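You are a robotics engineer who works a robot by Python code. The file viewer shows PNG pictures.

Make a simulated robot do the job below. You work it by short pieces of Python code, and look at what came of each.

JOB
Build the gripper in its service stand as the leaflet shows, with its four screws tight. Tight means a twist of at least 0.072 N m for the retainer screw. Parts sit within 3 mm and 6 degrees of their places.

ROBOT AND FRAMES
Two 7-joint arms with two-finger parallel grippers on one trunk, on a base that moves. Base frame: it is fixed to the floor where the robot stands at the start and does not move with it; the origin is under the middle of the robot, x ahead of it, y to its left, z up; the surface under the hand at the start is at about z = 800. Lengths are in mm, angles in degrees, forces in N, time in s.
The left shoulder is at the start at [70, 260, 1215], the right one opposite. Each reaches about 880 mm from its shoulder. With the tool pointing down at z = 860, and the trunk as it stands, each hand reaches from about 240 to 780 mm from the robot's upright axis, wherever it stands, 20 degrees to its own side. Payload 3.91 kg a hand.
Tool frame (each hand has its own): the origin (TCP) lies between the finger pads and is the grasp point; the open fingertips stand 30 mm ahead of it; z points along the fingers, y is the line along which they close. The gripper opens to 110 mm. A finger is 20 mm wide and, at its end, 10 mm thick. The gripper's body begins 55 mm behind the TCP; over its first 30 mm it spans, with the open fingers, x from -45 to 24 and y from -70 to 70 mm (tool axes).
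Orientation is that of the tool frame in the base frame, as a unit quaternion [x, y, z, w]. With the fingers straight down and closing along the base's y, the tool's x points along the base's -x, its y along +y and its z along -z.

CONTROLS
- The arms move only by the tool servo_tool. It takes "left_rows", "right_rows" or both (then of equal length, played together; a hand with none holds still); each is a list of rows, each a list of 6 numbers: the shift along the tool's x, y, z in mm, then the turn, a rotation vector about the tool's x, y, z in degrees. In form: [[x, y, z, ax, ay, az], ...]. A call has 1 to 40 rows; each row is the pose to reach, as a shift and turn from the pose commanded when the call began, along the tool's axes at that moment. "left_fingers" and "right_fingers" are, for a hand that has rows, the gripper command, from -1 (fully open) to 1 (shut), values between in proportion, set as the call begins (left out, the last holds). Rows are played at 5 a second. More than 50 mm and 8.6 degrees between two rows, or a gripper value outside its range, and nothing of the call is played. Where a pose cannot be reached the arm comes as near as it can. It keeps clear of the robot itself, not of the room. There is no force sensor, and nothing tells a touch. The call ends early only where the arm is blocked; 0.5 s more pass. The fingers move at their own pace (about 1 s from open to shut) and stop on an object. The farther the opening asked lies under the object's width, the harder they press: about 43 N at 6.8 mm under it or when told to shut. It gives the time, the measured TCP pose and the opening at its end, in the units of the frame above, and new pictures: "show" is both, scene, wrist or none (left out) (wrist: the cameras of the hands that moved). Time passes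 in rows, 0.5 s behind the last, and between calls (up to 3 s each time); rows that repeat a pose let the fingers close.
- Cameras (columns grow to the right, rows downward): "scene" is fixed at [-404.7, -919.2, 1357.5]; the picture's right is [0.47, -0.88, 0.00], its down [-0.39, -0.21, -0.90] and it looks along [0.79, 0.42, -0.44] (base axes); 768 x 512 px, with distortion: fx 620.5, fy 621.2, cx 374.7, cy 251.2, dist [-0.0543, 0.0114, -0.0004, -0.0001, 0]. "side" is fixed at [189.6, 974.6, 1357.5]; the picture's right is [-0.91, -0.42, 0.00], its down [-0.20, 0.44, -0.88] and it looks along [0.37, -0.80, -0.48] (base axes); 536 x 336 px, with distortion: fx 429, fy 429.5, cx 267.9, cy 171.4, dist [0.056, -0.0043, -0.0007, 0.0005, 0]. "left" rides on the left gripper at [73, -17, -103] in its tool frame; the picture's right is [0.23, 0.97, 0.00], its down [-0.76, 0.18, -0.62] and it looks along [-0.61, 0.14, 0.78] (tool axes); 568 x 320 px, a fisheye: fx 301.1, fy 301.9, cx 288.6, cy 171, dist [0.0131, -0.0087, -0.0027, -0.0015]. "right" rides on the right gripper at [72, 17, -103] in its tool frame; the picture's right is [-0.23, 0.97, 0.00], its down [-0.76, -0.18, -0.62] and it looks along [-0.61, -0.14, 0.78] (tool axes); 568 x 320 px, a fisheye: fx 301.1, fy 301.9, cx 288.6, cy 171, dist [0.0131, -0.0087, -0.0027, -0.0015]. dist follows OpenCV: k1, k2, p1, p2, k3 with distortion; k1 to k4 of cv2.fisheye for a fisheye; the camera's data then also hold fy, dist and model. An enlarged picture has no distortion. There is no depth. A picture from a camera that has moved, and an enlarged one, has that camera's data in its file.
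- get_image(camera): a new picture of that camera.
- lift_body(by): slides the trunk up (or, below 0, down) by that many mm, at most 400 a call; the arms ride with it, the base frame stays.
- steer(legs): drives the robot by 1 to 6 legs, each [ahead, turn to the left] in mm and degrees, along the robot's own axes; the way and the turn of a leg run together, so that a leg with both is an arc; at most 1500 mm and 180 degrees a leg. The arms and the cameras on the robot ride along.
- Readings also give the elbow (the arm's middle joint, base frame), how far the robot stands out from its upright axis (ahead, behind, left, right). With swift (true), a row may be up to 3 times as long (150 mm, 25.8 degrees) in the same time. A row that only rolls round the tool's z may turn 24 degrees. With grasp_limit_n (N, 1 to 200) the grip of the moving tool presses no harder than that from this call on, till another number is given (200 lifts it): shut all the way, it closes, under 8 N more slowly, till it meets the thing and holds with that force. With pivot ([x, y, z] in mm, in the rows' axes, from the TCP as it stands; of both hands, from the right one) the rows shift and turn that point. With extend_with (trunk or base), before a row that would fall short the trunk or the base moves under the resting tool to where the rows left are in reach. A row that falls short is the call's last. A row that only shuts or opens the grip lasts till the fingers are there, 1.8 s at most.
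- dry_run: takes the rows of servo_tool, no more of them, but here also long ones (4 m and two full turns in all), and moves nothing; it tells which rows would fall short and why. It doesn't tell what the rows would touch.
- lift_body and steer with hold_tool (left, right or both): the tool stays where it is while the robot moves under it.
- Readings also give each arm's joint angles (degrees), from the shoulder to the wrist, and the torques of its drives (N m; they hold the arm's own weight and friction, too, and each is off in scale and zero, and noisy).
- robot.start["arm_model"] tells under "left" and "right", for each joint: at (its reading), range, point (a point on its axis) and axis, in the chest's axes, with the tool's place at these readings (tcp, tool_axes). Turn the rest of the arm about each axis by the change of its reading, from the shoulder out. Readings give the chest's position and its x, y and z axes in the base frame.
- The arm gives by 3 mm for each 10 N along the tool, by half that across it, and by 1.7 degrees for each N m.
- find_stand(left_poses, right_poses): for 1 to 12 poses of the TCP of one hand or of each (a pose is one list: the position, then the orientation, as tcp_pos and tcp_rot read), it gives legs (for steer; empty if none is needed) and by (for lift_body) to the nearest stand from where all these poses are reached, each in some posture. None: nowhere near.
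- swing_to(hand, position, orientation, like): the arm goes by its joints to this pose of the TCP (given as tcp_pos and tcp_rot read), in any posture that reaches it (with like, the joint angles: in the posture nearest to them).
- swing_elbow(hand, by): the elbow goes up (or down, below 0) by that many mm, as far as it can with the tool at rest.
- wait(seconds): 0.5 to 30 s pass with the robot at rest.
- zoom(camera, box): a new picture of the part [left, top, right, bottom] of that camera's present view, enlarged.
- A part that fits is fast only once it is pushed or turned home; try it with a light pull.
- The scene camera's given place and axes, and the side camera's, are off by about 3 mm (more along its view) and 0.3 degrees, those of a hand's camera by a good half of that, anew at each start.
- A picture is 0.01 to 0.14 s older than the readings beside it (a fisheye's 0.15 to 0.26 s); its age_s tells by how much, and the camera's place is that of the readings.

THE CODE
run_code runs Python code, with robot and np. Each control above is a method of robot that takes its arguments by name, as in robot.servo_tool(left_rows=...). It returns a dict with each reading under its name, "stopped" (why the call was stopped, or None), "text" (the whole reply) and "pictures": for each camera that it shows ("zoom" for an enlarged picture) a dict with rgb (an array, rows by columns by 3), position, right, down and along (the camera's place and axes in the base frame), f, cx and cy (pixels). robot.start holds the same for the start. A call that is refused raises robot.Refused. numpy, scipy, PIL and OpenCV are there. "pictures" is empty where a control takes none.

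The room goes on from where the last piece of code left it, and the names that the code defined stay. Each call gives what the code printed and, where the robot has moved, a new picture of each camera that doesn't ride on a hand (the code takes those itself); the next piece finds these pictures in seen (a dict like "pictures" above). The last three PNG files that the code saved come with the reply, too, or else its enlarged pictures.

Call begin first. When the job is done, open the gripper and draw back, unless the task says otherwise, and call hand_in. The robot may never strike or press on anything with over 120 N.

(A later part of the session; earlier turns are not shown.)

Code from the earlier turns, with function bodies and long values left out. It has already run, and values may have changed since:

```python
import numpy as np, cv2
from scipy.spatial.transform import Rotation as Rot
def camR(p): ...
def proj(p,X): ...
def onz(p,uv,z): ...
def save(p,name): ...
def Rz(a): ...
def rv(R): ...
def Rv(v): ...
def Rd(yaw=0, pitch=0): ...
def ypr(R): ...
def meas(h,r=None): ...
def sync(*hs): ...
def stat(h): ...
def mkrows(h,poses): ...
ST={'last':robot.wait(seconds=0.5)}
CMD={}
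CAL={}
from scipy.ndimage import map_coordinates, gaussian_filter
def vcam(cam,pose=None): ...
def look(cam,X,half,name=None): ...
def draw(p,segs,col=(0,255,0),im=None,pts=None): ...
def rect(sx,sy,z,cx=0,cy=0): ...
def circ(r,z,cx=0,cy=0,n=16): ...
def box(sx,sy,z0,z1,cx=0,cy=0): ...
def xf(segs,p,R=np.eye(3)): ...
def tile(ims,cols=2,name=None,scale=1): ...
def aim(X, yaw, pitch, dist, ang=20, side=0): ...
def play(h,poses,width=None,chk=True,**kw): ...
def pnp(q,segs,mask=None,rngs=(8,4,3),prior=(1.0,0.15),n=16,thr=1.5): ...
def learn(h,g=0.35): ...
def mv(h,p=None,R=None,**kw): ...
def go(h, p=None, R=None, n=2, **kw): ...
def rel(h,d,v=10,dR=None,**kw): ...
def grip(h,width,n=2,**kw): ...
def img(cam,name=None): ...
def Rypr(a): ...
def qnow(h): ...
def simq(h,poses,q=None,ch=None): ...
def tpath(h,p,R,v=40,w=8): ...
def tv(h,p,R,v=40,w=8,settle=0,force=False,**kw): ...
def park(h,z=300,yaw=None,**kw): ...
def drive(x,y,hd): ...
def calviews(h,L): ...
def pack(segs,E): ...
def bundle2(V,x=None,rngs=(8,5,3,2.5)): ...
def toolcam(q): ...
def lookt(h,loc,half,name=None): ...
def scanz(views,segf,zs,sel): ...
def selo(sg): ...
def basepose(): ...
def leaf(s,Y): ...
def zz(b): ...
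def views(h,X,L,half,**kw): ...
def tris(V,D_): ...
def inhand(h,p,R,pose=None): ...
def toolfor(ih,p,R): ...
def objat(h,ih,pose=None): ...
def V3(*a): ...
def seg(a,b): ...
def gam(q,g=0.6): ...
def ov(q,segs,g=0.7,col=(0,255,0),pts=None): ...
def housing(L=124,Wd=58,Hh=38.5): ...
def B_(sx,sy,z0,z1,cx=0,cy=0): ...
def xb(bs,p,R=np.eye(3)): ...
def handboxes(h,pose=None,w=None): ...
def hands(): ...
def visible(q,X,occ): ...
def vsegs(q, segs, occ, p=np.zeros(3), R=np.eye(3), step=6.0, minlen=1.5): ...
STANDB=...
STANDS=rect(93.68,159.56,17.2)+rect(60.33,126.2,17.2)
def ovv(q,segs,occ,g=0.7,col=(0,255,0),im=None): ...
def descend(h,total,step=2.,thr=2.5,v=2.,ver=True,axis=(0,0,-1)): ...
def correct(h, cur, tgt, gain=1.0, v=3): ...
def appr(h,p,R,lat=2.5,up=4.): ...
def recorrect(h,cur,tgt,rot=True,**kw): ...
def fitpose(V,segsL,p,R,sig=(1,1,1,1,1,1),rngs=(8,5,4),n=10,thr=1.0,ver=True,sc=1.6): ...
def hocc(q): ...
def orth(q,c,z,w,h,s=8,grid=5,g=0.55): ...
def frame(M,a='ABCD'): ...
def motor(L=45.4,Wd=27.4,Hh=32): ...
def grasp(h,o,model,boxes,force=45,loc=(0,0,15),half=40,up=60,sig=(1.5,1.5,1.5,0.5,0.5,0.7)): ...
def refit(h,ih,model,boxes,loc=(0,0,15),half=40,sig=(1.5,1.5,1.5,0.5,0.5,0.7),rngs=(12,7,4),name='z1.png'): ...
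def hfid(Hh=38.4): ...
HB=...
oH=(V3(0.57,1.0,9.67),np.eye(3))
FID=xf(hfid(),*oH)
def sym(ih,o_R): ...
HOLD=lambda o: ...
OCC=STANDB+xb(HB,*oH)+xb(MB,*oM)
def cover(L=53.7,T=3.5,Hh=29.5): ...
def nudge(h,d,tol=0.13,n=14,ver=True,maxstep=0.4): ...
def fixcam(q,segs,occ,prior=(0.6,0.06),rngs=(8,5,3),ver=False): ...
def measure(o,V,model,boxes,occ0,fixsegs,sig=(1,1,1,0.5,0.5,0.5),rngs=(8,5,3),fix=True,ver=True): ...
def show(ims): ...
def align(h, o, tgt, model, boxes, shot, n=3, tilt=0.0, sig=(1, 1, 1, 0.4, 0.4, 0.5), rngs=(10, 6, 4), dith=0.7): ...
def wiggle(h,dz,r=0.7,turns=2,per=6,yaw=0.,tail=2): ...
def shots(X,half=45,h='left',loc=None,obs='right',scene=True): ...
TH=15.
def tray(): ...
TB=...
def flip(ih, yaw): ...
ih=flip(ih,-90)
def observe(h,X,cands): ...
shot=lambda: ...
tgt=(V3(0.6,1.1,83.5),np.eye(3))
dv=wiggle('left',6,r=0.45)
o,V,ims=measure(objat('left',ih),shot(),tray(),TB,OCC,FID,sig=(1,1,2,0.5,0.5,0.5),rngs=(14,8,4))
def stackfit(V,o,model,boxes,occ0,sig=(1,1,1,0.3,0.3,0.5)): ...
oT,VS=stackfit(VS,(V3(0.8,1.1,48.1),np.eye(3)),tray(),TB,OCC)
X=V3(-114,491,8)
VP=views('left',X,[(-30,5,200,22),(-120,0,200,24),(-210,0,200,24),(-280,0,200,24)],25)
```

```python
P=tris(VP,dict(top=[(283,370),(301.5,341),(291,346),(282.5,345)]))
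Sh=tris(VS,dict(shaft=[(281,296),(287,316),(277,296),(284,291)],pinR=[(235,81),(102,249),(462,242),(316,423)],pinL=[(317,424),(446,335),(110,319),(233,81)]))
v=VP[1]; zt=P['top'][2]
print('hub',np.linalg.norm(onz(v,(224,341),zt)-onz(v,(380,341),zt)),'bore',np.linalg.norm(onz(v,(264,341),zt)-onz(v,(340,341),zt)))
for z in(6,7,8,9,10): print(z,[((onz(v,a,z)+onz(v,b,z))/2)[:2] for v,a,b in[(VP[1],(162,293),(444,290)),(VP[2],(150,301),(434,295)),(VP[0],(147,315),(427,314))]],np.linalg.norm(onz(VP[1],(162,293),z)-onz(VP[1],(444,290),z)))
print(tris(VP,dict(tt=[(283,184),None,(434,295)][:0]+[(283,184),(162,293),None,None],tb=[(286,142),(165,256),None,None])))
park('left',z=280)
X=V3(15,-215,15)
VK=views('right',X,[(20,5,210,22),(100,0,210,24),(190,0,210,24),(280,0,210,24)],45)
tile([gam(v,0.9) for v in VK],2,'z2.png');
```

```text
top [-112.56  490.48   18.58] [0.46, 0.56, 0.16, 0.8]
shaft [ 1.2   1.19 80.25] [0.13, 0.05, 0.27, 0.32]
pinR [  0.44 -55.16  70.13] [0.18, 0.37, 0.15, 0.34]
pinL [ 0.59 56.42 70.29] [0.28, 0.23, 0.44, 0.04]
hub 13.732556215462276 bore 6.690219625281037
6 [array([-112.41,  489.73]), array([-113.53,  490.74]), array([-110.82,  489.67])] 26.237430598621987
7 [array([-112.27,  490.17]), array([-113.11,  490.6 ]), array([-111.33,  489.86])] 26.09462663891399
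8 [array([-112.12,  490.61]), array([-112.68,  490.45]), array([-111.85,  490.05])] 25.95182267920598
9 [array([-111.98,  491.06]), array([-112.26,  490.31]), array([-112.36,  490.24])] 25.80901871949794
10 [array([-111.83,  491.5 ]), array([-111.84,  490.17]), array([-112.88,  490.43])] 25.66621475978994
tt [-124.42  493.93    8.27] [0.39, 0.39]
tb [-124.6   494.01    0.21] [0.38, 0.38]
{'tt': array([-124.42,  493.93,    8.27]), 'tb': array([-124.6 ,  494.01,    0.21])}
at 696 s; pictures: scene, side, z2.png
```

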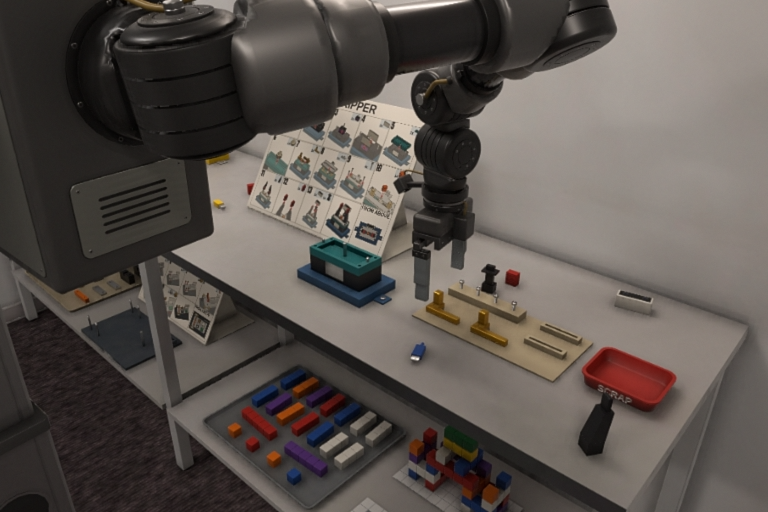

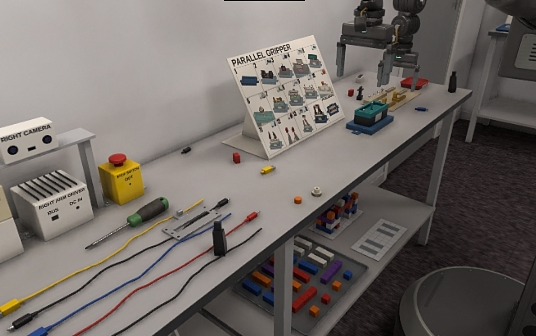

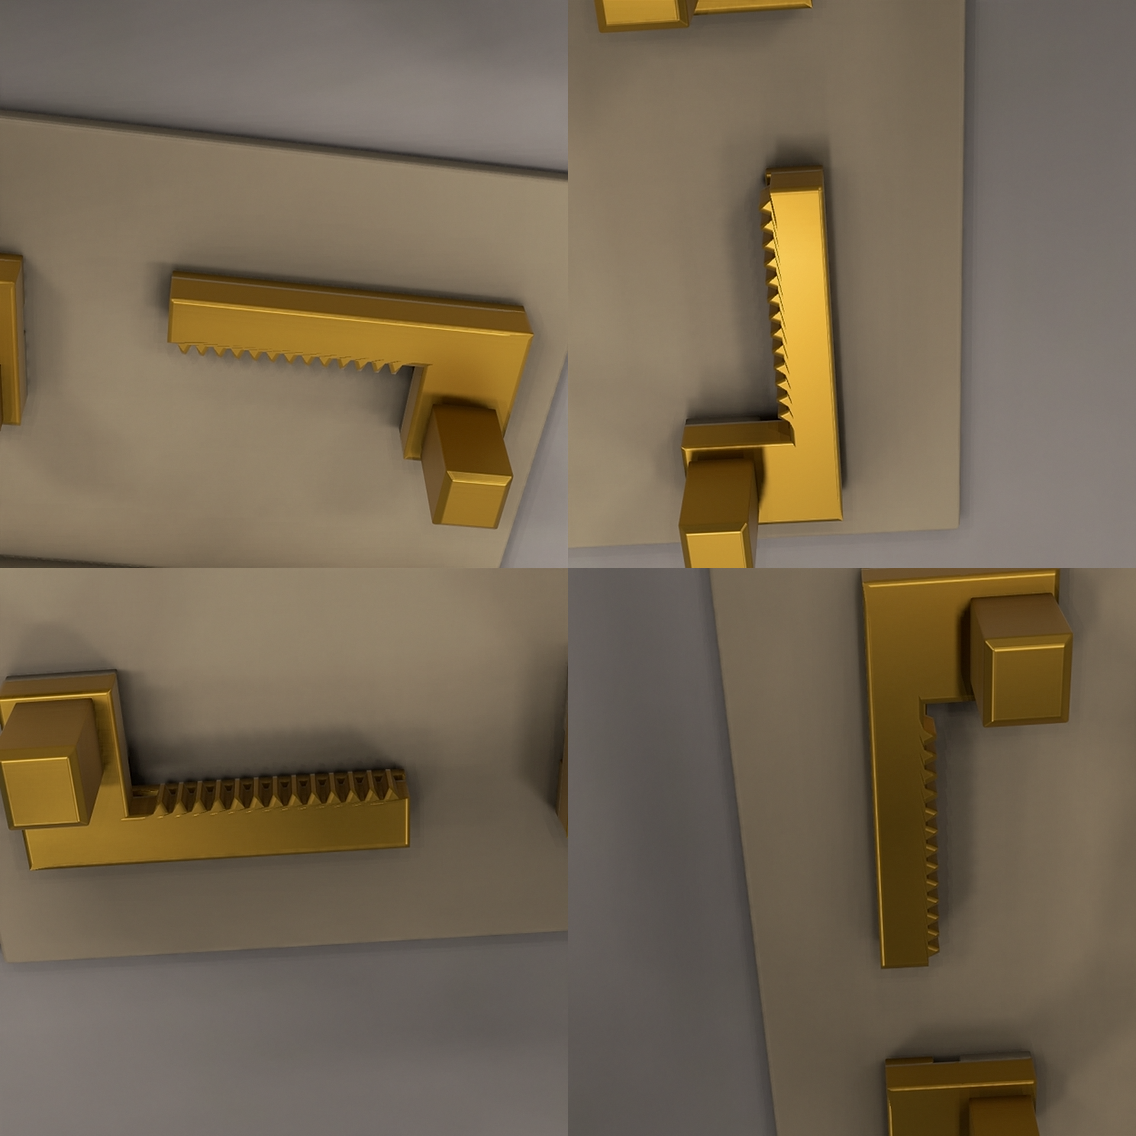

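```python
K=tris(VK,dict(E1=[(171,299),(255,190),(410,279),(314,399)],E2=[(168,342),(203,192),(409,231),(360,397)],E3=[(533,334),(275,520),(29,302),(295,14)],I=[(432,365),(228,444),(126,251),(350,130)],F=[(409,458),(114,447),(112,122),None],
 post=[(472,503),None,(41,223),(459,114)],p1=[(442,472),(183,523),(85,256),(414,158)],p2=[(512,476),None,(9,261),(416,70)],p4=[(432,524),(111,525),(77,180),(501,154)],E1b=[(173,271),(253,167),None,None],Fb=[None,(117,420),(118,102),None]))
zt=np.mean([K[k][2] for k in('E1','E2','E3','I')])
tile([orth(VK[2],[17,-213],zt,76,40,14,5,0.8),orth(VK[0],[17,-213],zt,76,40,14,5,0.8)],1,'z1.png');
```

```text
E1 [  18.26 -235.22   14.46] [0.92, 0.81, 1.08, 0.58]
E2 [  26.51 -235.27   14.41] [0.88, 0.72, 0.85, 0.54]
E3 [  18.28 -171.52   14.13] [0.79, 0.63, 0.4, 0.66]
I [  26.02 -188.63   14.19] [0.9, 0.51, 0.92, 0.49]
F [  46.55 -189.02   13.67] [0.99, 0.81, 1.24]
post [  39.83 -180.74   35.18] [0.53, 0.44, 0.65]
p1 [  33.97 -186.41   35.21] [0.7, 0.83, 0.26, 0.41]
p2 [  34.05 -174.84   34.31] [0.49, 0.35, 0.61]
p4 [  45.71 -186.57   35.25] [0.91, 0.7, 0.8, 0.76]
E1b [  18.53 -234.6     2.71] [0.56, 0.56]
Fb [  47.25 -190.42    6.83] [0.33, 0.33]
at 696 s; pictures: z1.png
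```

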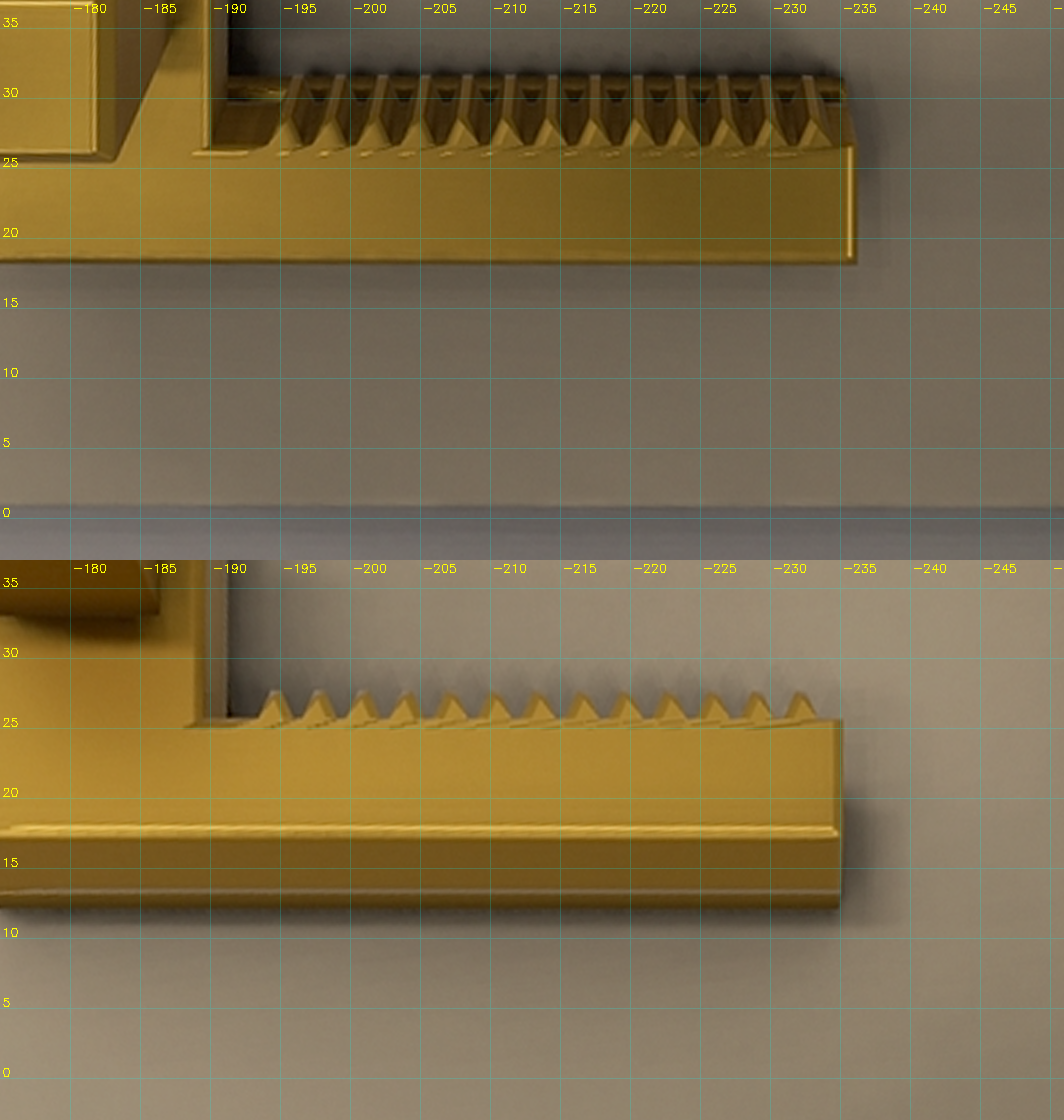

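```python
tv('right',[-60,-400,200],Rd(200)); 
S=img('scene'); X=onz(S,(597,432),30); print(X)
VF=views('right',[X[0],X[1],35],[(190,0,280,24),(100,0,280,24),(30,5,280,22),(280,-5,280,24)],48)
tile([gam(v,0.55) for v in VF],2,'z2.png');
```

```text
[ -89.33 -525.68   30.  ]
TEXT: ['right hand out of reach, approached as far as the arm can: row 9 (row 9: joint 3, 5 at its end (1 is at the shoulder); short by 5.0 mm and 6.0 degrees)']
DEVIATION [ 4.26  0.3  -0.65] [-0.72  0.56  5.78] [ 112.7   89.2 -114.2  112.6  -84.4    0.1   80.3]
(30, 5, 280, 22) deviation
Traceback (most recent call last):
  File "code80", line 4, in <module>
    VF=views('right',[X[0],X[1],35],[(190,0,280,24),(100,0,280,24),(30,5,280,22),(280,-5,280,24)],48)
  File "code40", line 8, in views
    try: tv(h,p,R,**kw)
         ~~^^^^^^^^^^^^
RuntimeError: deviation
at 707 s; pictures: scene, side, 848_zoom.png, 851_zoom.png
```

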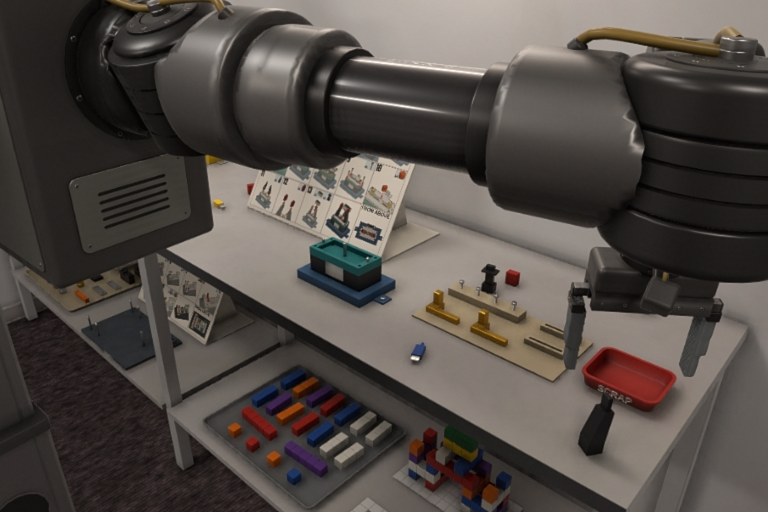

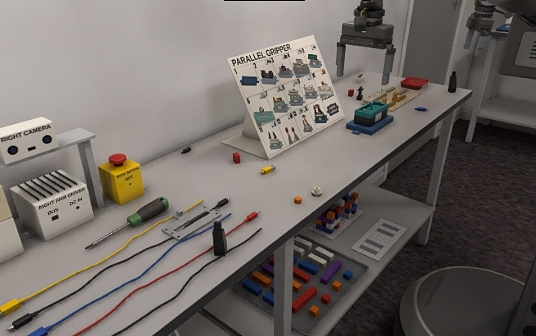

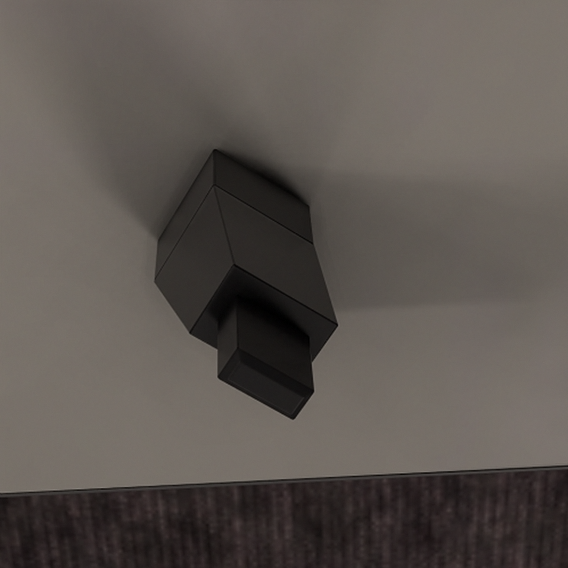

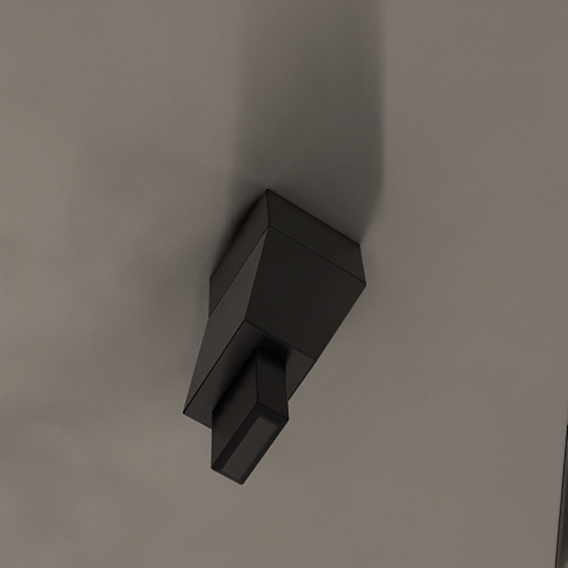

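```python
lib14=r'''
def dryok(h,ps):
    p0,R0=CMD[h]; k=max(1,int(np.ceil(len(ps)/38))); sub=ps[k-1::k]
    if sub[-1] is not ps[-1]: sub=sub+[ps[-1]]
    out=[]
    for p,R in sub:
        if np.linalg.norm(rv(R0.T@R))>175: break
        out.append((p,R))
    if not out: return True,''
    t=robot.dry_run(**{h+'_rows':mkrows(h,out)})['text']
    return 'every row is in reach' in t,t
def tv(h,p,R,v=40,w=8,settle=0,force=False,**kw):
    m7,mm,em,q,ps=tpath(h,p,R,v,w)
    if (m7<1 or em>3 or mm<-1) and not force: raise RuntimeError('path bad: m7 %.0f margin %.0f err %.1f q %s'%(m7,mm,em,q.round()))
    ok,t=dryok(h,ps)
    if not ok: raise RuntimeError('path bad: '+t[:200])
    play(h,ps+[ps[-1]],chk=False,**kw); pm,Rm_=meas(h)
    ep=np.linalg.norm(pm-CMD[h][0]); ea=np.linalg.norm(rv(Rm_.T@CMD[h][1]))
    if ep>7 or ea>1.2:
        print('DEVIATION',pm-CMD[h][0],rv(Rm_@CMD[h][1].T),qnow(h)); sync(h); raise RuntimeError('deviation')
    learn(h,0.7 if ep>2.5 else 0.35)
    if settle: go(h,p,R,n=settle)
def observe(h,X,cands):
    for a in cands:
        p,R=aim(X,*a); m7,mm,em,q,ps=tpath(h,p,R)
        if m7>3 and mm>2 and em<1 and dryok(h,ps)[0]:
            tv(h,p,R); print('observer',a,p); return p,R
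    raise RuntimeError('no observer pose')
def flip(ih,yaw):
    c=[(abs((ypr((ih[1]@Rz(a)).T)[0]-yaw+180)%360-180),a) for a in(0,180)]
    return (ih[0],ih[1]@Rz(min(c)[1]))
'''
open('lib14.py','w').write(lib14); exec(lib14)
sync('right')
VF=views('right',[X[0],X[1],35],[(100,0,280,24),(190,0,280,24),(280,0,280,24)],44)
tile([gam(v,0.55) for v in VF],3,'z2.png');
```

```text
at 717 s; pictures: scene, side, z2.png
```

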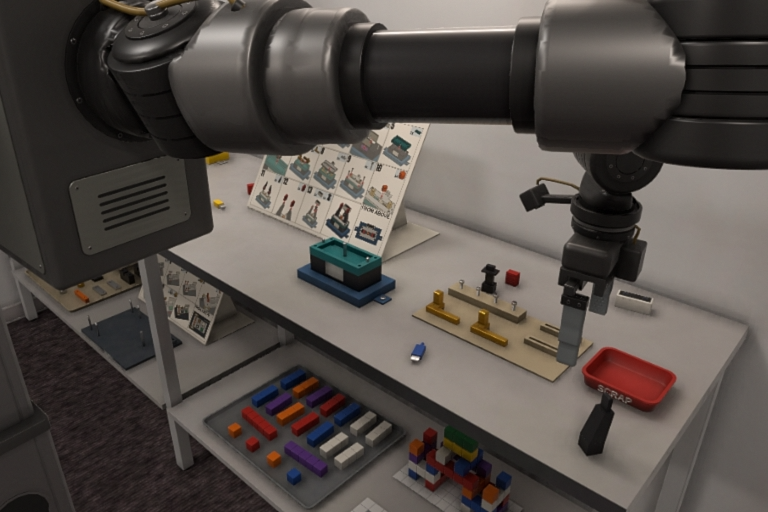

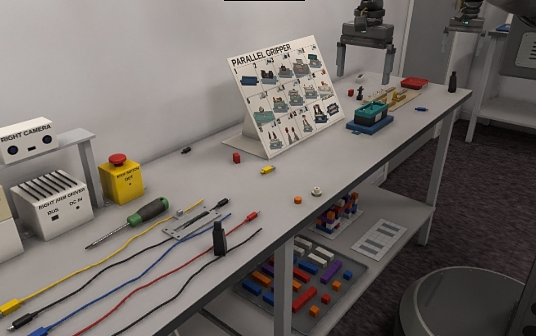

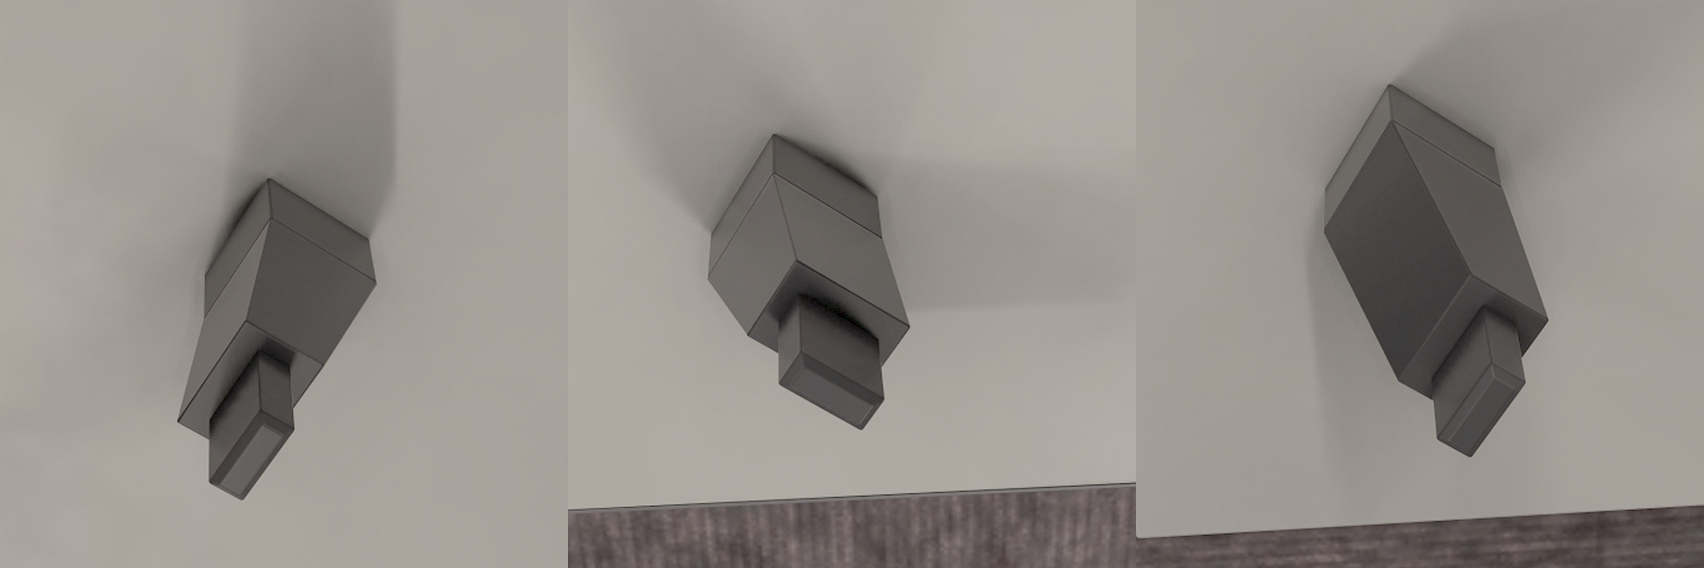

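```python
Fg=tris(VF,dict(bS=[(269,179),(310,197),None],bE=[(205,274),(207,134),(359,149)],bN=[None,(143,234),(255,84)],bW=[(369,238),None,(189,190)],
 kS=[(272,218),(314,238),None],kE=[(205,316),(207,173),(365,187)],kN=[None,(140,277),(257,121)],kW=[(376,282),None,(188,232)],
 sS=[(246,320),(342,327),None],sE=[(178,421),(229,260),(412,320)],sN=[None,(179,334),(336,274)],sW=[(324,364),None,(263,380)],
 tS=[(261,410),(316,399),(334,457)],tE=[(209,483),(234,355),(389,382)],tN=[(243,500),(211,383),(357,364)],tW=[(294,429),(294,430),(301,439)]))
fc,fy=frame(Fg,['kN','kW','kE','kS'])
```

```text
bS [ -87.43 -531.89   -2.14] [0.37, 0.37]
bE [ -74.59 -514.73   -0.99] [0.67, 0.9, 0.58]
bN [ -91.5  -501.59    1.87] [0.22, 0.22]
bW [-104.65 -520.53   -1.65] [0.3, 0.3]
kS [ -87.58 -531.83   15.7 ] [0.38, 0.38]
kE [ -74.78 -514.78   16.87] [0.61, 0.83, 0.52]
kN [ -91.58 -501.72   20.  ] [0.22, 0.22]
kW [-104.61 -520.53   17.53] [0.27, 0.27]
sS [ -82.83 -534.16   60.04] [0.39, 0.39]
sE [ -71.11 -518.32   61.11] [0.53, 0.65, 0.5]
sN [ -81.69 -509.86   62.87] [0.13, 0.13]
sW [ -93.53 -527.04   60.66] [0.46, 0.46]
tS [ -83.99 -529.69   80.07] [0.5, 0.58, 0.49]
tE [ -76.17 -518.46   80.47] [0.48, 0.57, 0.48]
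tN [ -80.63 -515.26   80.28] [0.65, 0.65, 0.64]
tW [ -88.6  -526.47   80.15] [0.49, 0.59, 0.48]
centre [ -89.64 -517.22   17.52] yaw -35.74552235352579
  bS [ 10.36 -10.62  -2.14]
  bE [10.76 10.81 -0.99]
  bN [-10.64  11.59   1.87]
  bW [-10.25 -11.47  -1.65]
  kS [ 10.21 -10.66  15.7 ]
  kE [10.64 10.66 16.87]
  kN [-10.63  11.44  20.  ]
  kW [-10.21 -11.44  17.53]
  sS [15.42 -9.77 60.04]
  sE [15.68  9.93 61.11]
  sN [ 2.16 10.61 62.87]
  sW [  2.58 -10.25  60.66]
  tS [11.87 -6.83 80.07]
  tE [11.65  6.86 80.47]
  tN [ 6.16  6.85 80.28]
  tW [ 6.25 -6.9  80.15]
at 717 s; pictures: none, as the robot has not moved
```

```python
park('right',z=280)
def teeth(z,ro=13.,ri=10.75,wo=0.36,wi=1.08):
    P=[]
    for k in range(24):
        R=Rz(15*k); P+=[R@V3(ri,-wi,z),R@V3(ro,-wo,z),R@V3(ro,wo,z),R@V3(ri,wi,z)]
    return [(P[i],P[i+1]) for i in range(len(P)-1) if i%4 in(0,2)]
def pinion(): return circ(6.9,18,0,0,20)+circ(3.35,18,0,0,12)+teeth(8)+teeth(0)
PB=[B_(9.8,9.8,8,18)]+[(np.zeros(3),Rz(a),V3(-6.4,-2.65,8),V3(6.4,2.65,18)) for a in(0,45,90,135)]+[(np.zeros(3),Rz(a),V3(-10.5,-4.35,0),V3(10.5,4.35,8)) for a in(0,45,90,135)]+[(np.zeros(3),Rz(a),V3(-12.6,-0.6,0),V3(12.6,0.6,8)) for a in range(0,180,15)]
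def phase(V,p,R=np.eye(3),occf=None):
    best=[]
    for a in np.arange(0,15,1.):
        sc=[]
        for q in V:
            if '_g' not in q: q['_g']=gaussian_filter(q['rgb'].astype(np.float32),(0.8,0.8,0))
            S_=xf(teeth(8),p,R@Rz(a)); X=np.array([(s[0]+s[1])/2 for s in S_]); dd=np.array([s[1]-s[0] for s in S_]); nn=np.cross(dd,R[:,2]); nn/=np.linalg.norm(nn,axis=1,keepdims=True)
            ok=visible(q,X,(occf(q) if occf else [])+xb(PB[:5],p,R)); X=X[ok]; nn=nn[ok]
            if not len(X): continue
            f=lambda Y:map_coordinates(q['_g'].mean(2),proj(q,Y).T[::-1],order=1)
            sc.append(np.mean(f(X-nn*0.3)-f(X+nn*0.3)))
        best.append(np.mean(sc))
    best=np.array(best); return -np.degrees(np.angle((best*np.exp(-2j*np.pi*np.arange(15)/15)).sum()))/24%15,best
op=(V3(-112.5,490.45,0.3),np.eye(3))
for v in VP:
    o=fitpose([v],circ(6.9,18,0,0,20)+circ(3.35,18,0,0,12),*op,sig=(1.5,1.5,0.3,.01,.01,.01),rngs=(14,8,4),n=3,ver=False); print(o[0],phase([v],o[0])[0])
ph=phase([v],o[0])[0]
tv('left',[-112.5,490.45,110],Rd(-90),width=32,settle=1)
mv('left',[-112.5,490.45,40.5],Rd(-90),v=15); go('left',[-112.5,490.45,40.5],Rd(-90),n=1); stat('left')
op=(op[0],Rz(ph)); q=lookt('left',[0,0,28],25); occ=hands()+xb(PB,*op)
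o=fitpose([q],vsegs(q,circ(6.9,18,0,0,20)+circ(3.35,18,0,0,12),occ,*op),*op,sig=(1.5,1.5,1,.01,.01,.01),rngs=(16,8,4),n=3)
o=(o[0],Rz(phase([q],o[0],occf=hocc)[0])); occ=hands()+xb(PB,*o)
o2=fitpose([q],vsegs(q,pinion(),occ,*o),*o,sig=(1.5,1.5,1.5,.1,.1,1),rngs=(5,4),n=3); print(o2[0],rv(o2[1]),inhand('left',*o2,pose=q['tool'])[0])
save(ovv(q,xf(pinion(),*o2),occ),'z1.png')
```

```text
[-112.42  490.18    1.12] 13.799671017127961
[-112.07  491.04    0.98] 13.592558716963463
[-112.27  490.35    1.03] 13.596816948016063
[-113.34  490.46    1.11] 13.840301531297353
left p [-112.34  488.92   41.4 ] ypr [-90.14  -0.07  -0.09] w 31.5 q [90.5, 64.0, -124.3, 104.7, -57.1, -7.9, 35.4] dcmd [ 0.16 -1.53  0.9 ]
fit d [-0.56  1.    0.96 -0.   -0.   -0.  ] n 95 med 0.25 inl 0.99
fit d [ 0.11 -0.55 -0.82 -0.14 -0.02  0.15] n 244 med 0.32 inl 0.95
[-112.95  490.89    0.43] [-0.14  0.   13.77] [ 1.72 -0.91 39.85]
at 731 s; pictures: scene, side, z1.png
```

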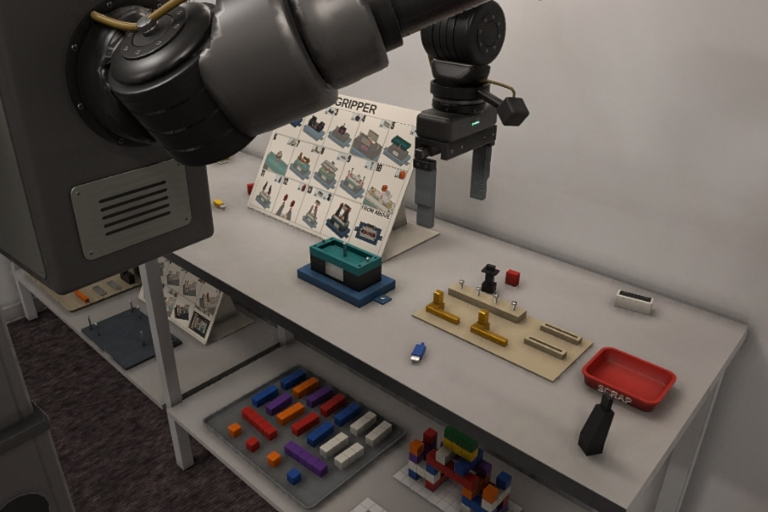

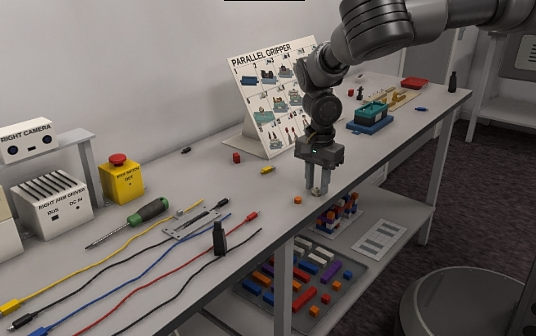

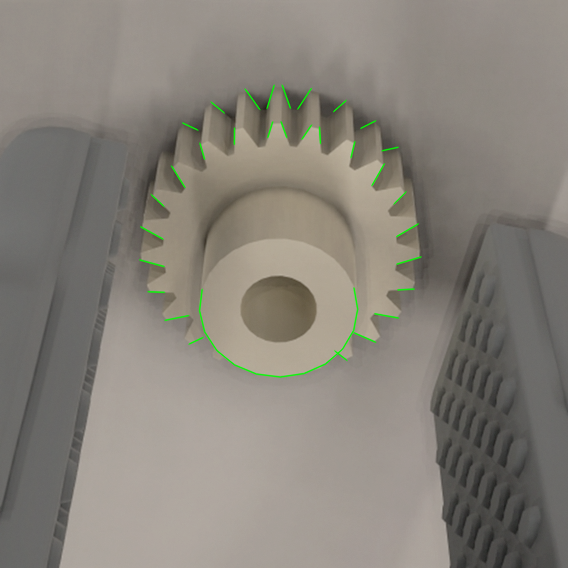

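```python
rel('left',CMD['left'][1]@[1.2,-0.7,0.4],v=1)
print(grip('left',0,8,grasp_limit_n=40)); ih=(V3(0.5,0,39.5),meas('left')[1].T@o2[1])
rel('left',[0,0,12],v=3); rel('left',[0,0,90],v=20)
def refit_pinion(ih):
    q=toolcam(lookt('left',[0,0,30],22)); hb=handboxes('left',(np.zeros(3),np.eye(3)))
    o=fitpose([q],vsegs(q,circ(6.9,18,0,0,20)+circ(3.35,18,0,0,12),hb,*ih),*ih,sig=(1.5,1,0.5,.01,.01,.01),rngs=(16,8,4),n=3)
    a=phase([q],o[0],o[1],occf=lambda q:hb)[0]; o=(o[0],o[1]@Rz((a+7.5)%15-7.5))
    o=fitpose([q],vsegs(q,pinion(),hb+xb(PB,*o),*o),*o,sig=(1,1,1,.5,.5,1),rngs=(5,4),n=3); print('in hand',o[0],ypr(o[1]))
    save(ovv(q,xf(pinion(),*o),hb+xb(PB,*o)),'z3.png'); return o
ih=refit_pinion(ih)
def trayfid():
    s=box(57.6,123.3,0.2,TH)+rect(44.2,99,TH)
    for y in(-55.9,55.9):
        for x in(-19.9,19.9): s+=circ(3.1,TH,x,y,8)
    return s+[seg([x,-49.5,6.3],[x,49.5,6.3]) for x in(-11.6,11.6)]
FID=xf(trayfid(),*oT); SH=V3(1.2,1.2,0); OCC=STANDB+xb(HB,*oH)+xb(TB,*oT)+[B_(4.5,4.5,48,80.3,*SH[:2])]
# tooth gap on the X axis: teeth at 7.5 + 15k
cands=[(abs((ypr(Rz(7.1+15*k)@ih[1].T)[0]+90+180)%360-180),k) for k in range(24)]; k=min(cands)[1]
tgt=(SH+[0,0,83],Rz(7.1+15*k)); tp,tR=toolfor(ih,*tgt); print(tp,ypr(tR))
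tv('left',[-60,300,190],tR); tv('left',tp+[0,0,50],tR); go('left',tp,tR)
observe('right',[0,0,70],[(45,32,300,20),(60,32,300,20),(70,32,310,20),(80,32,330,20)])
shot=lambda: shots([0,0,72],42,h='left',loc=[8,0,48],obs='right')
o,V,ims=measure(objat('left',ih),shot(),pinion(),PB,OCC,FID,sig=(1,1,1,0.3,0.3,0.3),rngs=(6,4,3))
shaftm=circ(2.95,79.2,*SH[:2],10)
show([draw(v,shaftm,(255,0,255),im) for v,im in zip(V,ims)])
```

```text
12.1
fit d [ 0.03  0.3  -0.63 -0.   -0.    0.  ] n 40 med 0.54 inl 0.95
fit d [ 0.22 -0.14 -0.65 -0.01 -0.44  0.08] n 88 med 0.30 inl 0.91
in hand [ 0.74  0.16 38.22] [-104.18   -0.05    0.66]
[  0.98   0.04 121.21] [-97.08  -0.65  -0.12]
observer (60, 32, 300, 20) [ -60.38 -104.58  205.5 ]
pose [ 2.19 -1.57 82.17] [-0.33  0.07  7.66]
at 746 s; pictures: scene, side, z3.png, z1.png, z2.png
```

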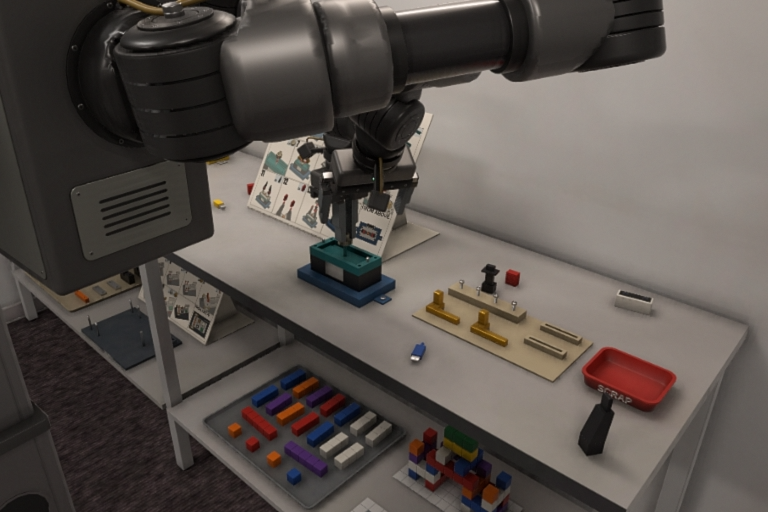

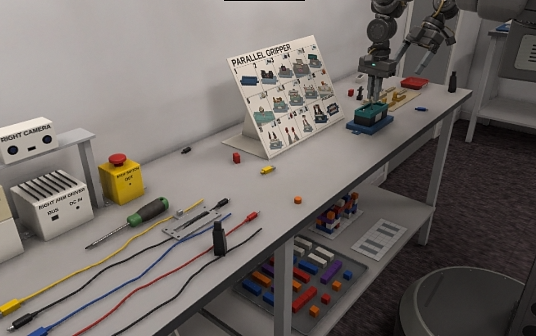

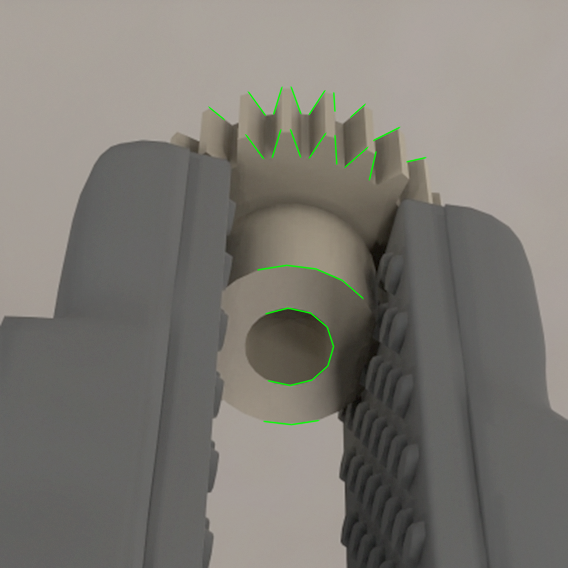

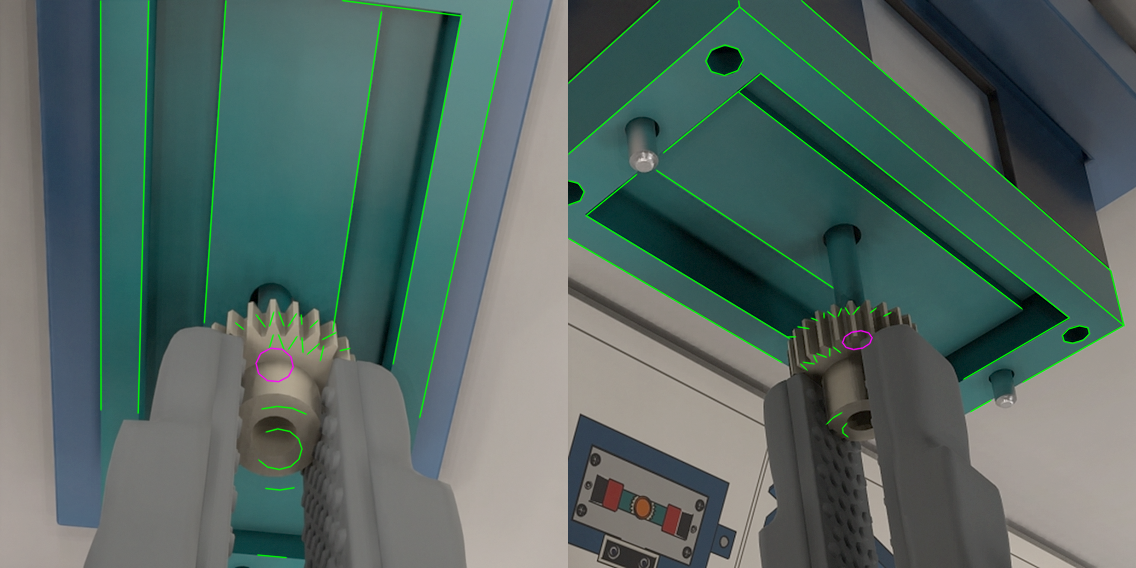

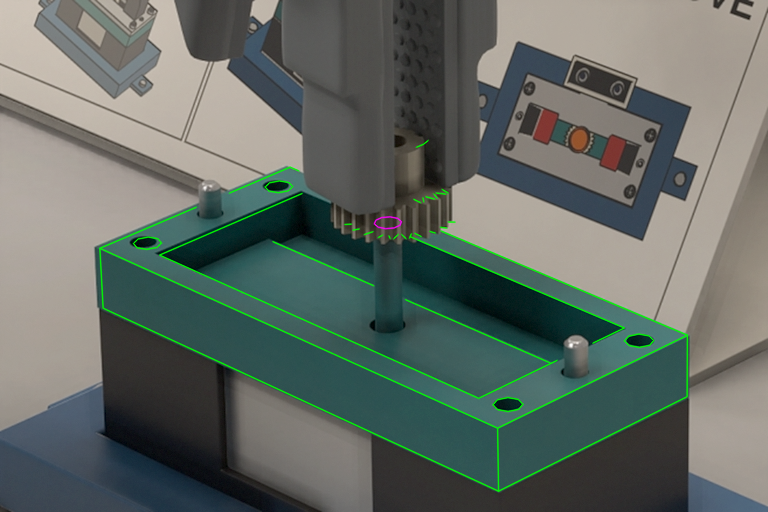

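```python
s=look('scene',[0,0,40],62); occ=hands()+OCC
sg=vsegs(s,FID+STANDS,occ); c,d,e=pnp(s,sg,None,(8,5,3,3),(5,0.3),n=8,thr=1.0); print(d,e)
CAL['scene']=(c['R0'].T@(c['position']-c['pos0']),rv(c['R0'].T@camR(c))); print(CAL['scene'])
lib15=r'''
def campose(c):
    # tool pose implied by a (corrected) hand camera
    h=c['cam']; t=vcam(h,(np.zeros(3),np.eye(3))); R=camR(c)@camR(t).T
    return c['position']-R@t['position'],R
def measure(o,V,model,boxes,occ0,fixsegs,sig=(1,1,1,0.5,0.5,0.5),rngs=(8,5,3),fix=True,ver=True,ih=None):
    occ=hands()+xb(boxes,*o)+occ0
    V=[fixcam(q,fixsegs,occ,rngs=(14,8,4,3)) for q in V] if fix else V
    if ih is not None:
        o=objat(None,ih,campose(V[0])); occ=hands()+xb(boxes,*o)+occ0
    o2=fitpose(V,[vsegs(q,model,occ,*o) for q in V],*o,n=5,sig=sig,rngs=rngs,ver=False)
    if ver: print('pose',o2[0],rv(o2[1]),'fit moved',o2[0]-o[0])
    occ=hands()+xb(boxes,*o2)+occ0
    return o2,V,[ovv(q,fixsegs+xf(model,*o2),occ) for q in V]
def align(h,o,tgt,model,boxes,shot,n=3,tilt=0.,sig=(1,1,1,0.4,0.4,0.5),rngs=(10,6,4),dith=0.7,ih=None,extra=None):
    ps=[];Rs=[]
    for it in range(n):
        o,V,ims=measure(o,shot(),model,boxes,OCC,FID,sig=sig,rngs=rngs,ih=ih); ST['V']=V
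        cp,cR=CMD[h]; ps.append(cR.T@(o[0]-cp)); Rs.append(cR.T@o[1])
        ihc=(np.mean(ps,0),Rot.from_matrix(Rs).mean().as_matrix()); om=(cp+cR@ihc[0],cR@ihc[1])
        er=rv(tgt[1]@om[1].T); dR=Rv(er*[tilt,tilt,1]); Rn=dR@cR
        pn=np.asarray(tgt[0],float)-Rn@ihc[0]
        dz=0 if it==n-1 else dith*(1+it%2)
        mv(h,pn+[0,0,dz],Rn,v=2,free=False); o=(np.asarray(tgt[0],float)+[0,0,dz],Rn@ihc[1])
    print('ALIGN scatter',np.std(ps,0),'tilt left',rv(o[1]@tgt[1].T)); ST['ihc']=ihc
    if extra: ims=[draw(v,extra,(255,0,255),im) for v,im in zip(V,ims)]
    show(ims); return o
'''
open('lib15.py','w').write(lib15); exec(lib15)
shot=lambda: [lookt('left',[22,0,45],56),look('right',[0,-15,68],52),look('scene',[0,0,65],55)]
o,V,ims=measure(objat('left',ih),shot(),pinion(),PB,OCC,FID,sig=(1,1,1,0.3,0.3,0.3),rngs=(5,4,3),ih=ih)
show([draw(v,shaftm,(255,0,255),im) for v,im in zip(V,ims)])
```

```text
[-0.67 10.52 -2.7  -0.13 -0.07 -0.37] 0.43162914869556984
(array([-10.66,  -0.13,   5.06]), array([-0.2 ,  0.5 ,  0.08]))
pose [ 1.42  0.32 81.59] [0.02 0.1  7.19] fit moved [-0.06  0.03 -0.14]
at 746 s; pictures: z1.png, z2.png
```

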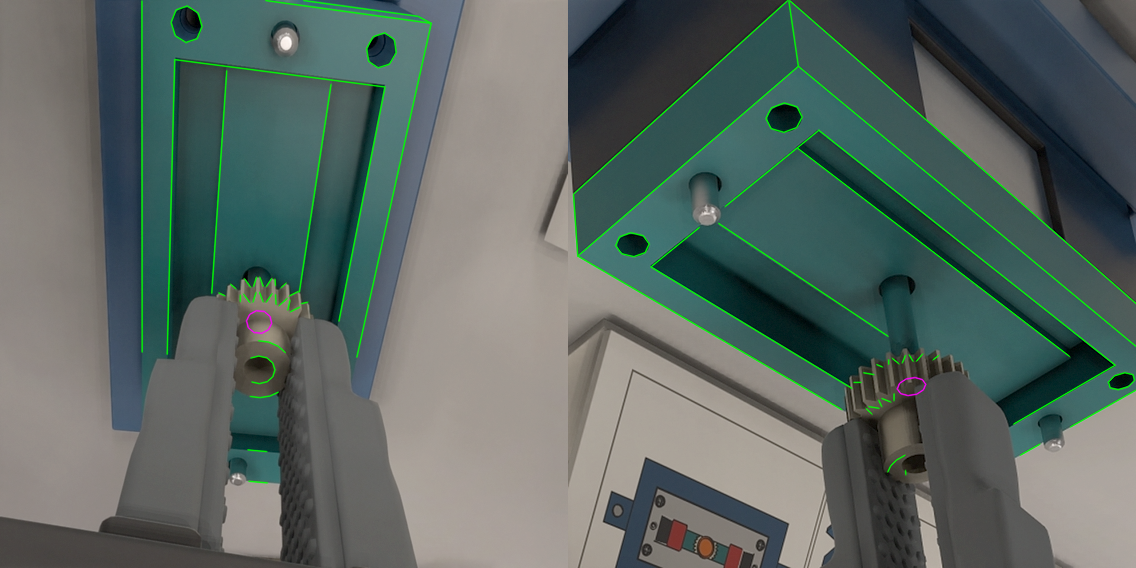

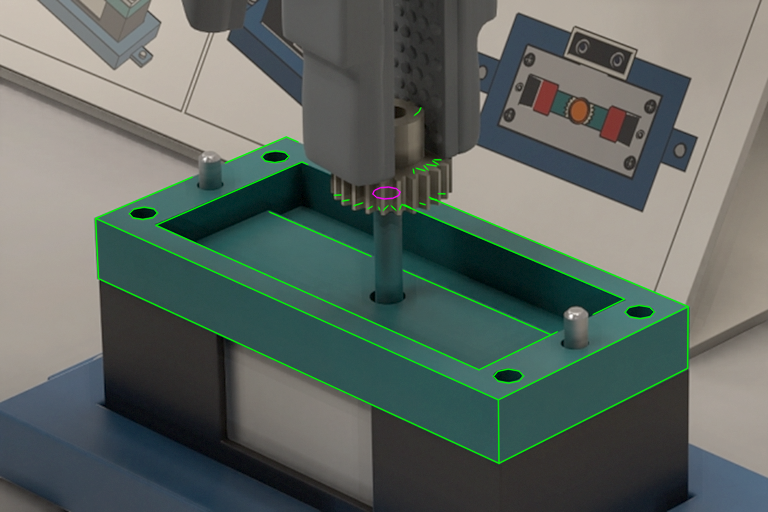

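```python
def cyl(q,r,z0,z1,p=np.zeros(3),R=np.eye(3),r1=None):
    # silhouette lines (local frame) of a cylinder/cone about local z
    d=R.T@(q['position']-p); D_=np.hypot(d[0],d[1]); u=V3(d[0],d[1],0)/D_; n=V3(-u[1],u[0],0); r1=r if r1 is None else r1
    f=lambda r,s,z:u*r*r/D_+s*n*r*np.sqrt(max(1-(r/D_)**2,0))+V3(0,0,z)
    return [(f(r,s,z0),f(r1,s,z1)) for s in(1,-1)]
occ=hands()+xb(PB,*o)+STANDB+xb(TB,*oT)
sh=fitpose(V,[vsegs(q,cyl(q,2.95,56,78,SH),occ,SH) for q in V],SH,np.eye(3),sig=(1,1,.01,.01,.01,.01),rngs=(5,4),n=10); print(sh[0])
SH=sh[0]*[1,1,0]; shaftm=circ(2.95,79.2,*SH[:2],10); OCC[-1]=B_(4.5,4.5,48,80.3,*SH[:2])
tgt=(SH+[0,0,82.5],tgt[1])
o=align('left',o,tgt,pinion(),PB,shot,n=4,tilt=0.5,sig=(1,1,1,0.3,0.3,0.3),rngs=(5,4,3),ih=ih,extra=shaftm)
dv=wiggle('left',5.5,r=0.5,turns=3)
o,V,ims=measure(objat('left',ih),shot(),pinion(),PB,OCC,FID,sig=(1,1,1,0.3,0.3,0.3),rngs=(5,4,3),ih=ih)
show([draw(v,shaftm,(255,0,255),im) for v,im in zip(V,ims)])
```

```text
fit d [-1.67 -2.09  0.    0.   -0.   -0.  ] n 50 med 0.89 inl 0.68
[-0.47 -0.89  0.  ]
pose [ 1.47  0.55 82.16] [-0.15  0.06  7.45] fit moved [-0.02  0.26  0.43]
pose [ 0.08 -0.49 81.38] [0.78 0.74 6.63] fit moved [-0.08 -0.51 -1.26]
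pose [-0.29 -1.32 83.17] [0.32 0.32 6.63] fit moved [-0.07 -0.5  -1.21]
pose [-0.24 -1.33 81.96] [0.33 0.24 6.73] fit moved [-0.02 -0.5  -1.16]
ALIGN scatter [0.29 0.23 0.89] tilt left [ 0.08  0.08 -0.  ]
wiggle dev [ 0.34 -1.99  3.1 ] [ 0.12 -0.05 -0.01]
pose [-0.55 -1.27 80.57] [ 0.18 -0.05  7.27] fit moved [-0.03 -0.51 -1.21]
at 755 s; pictures: scene, side, z1.png, z2.png
```

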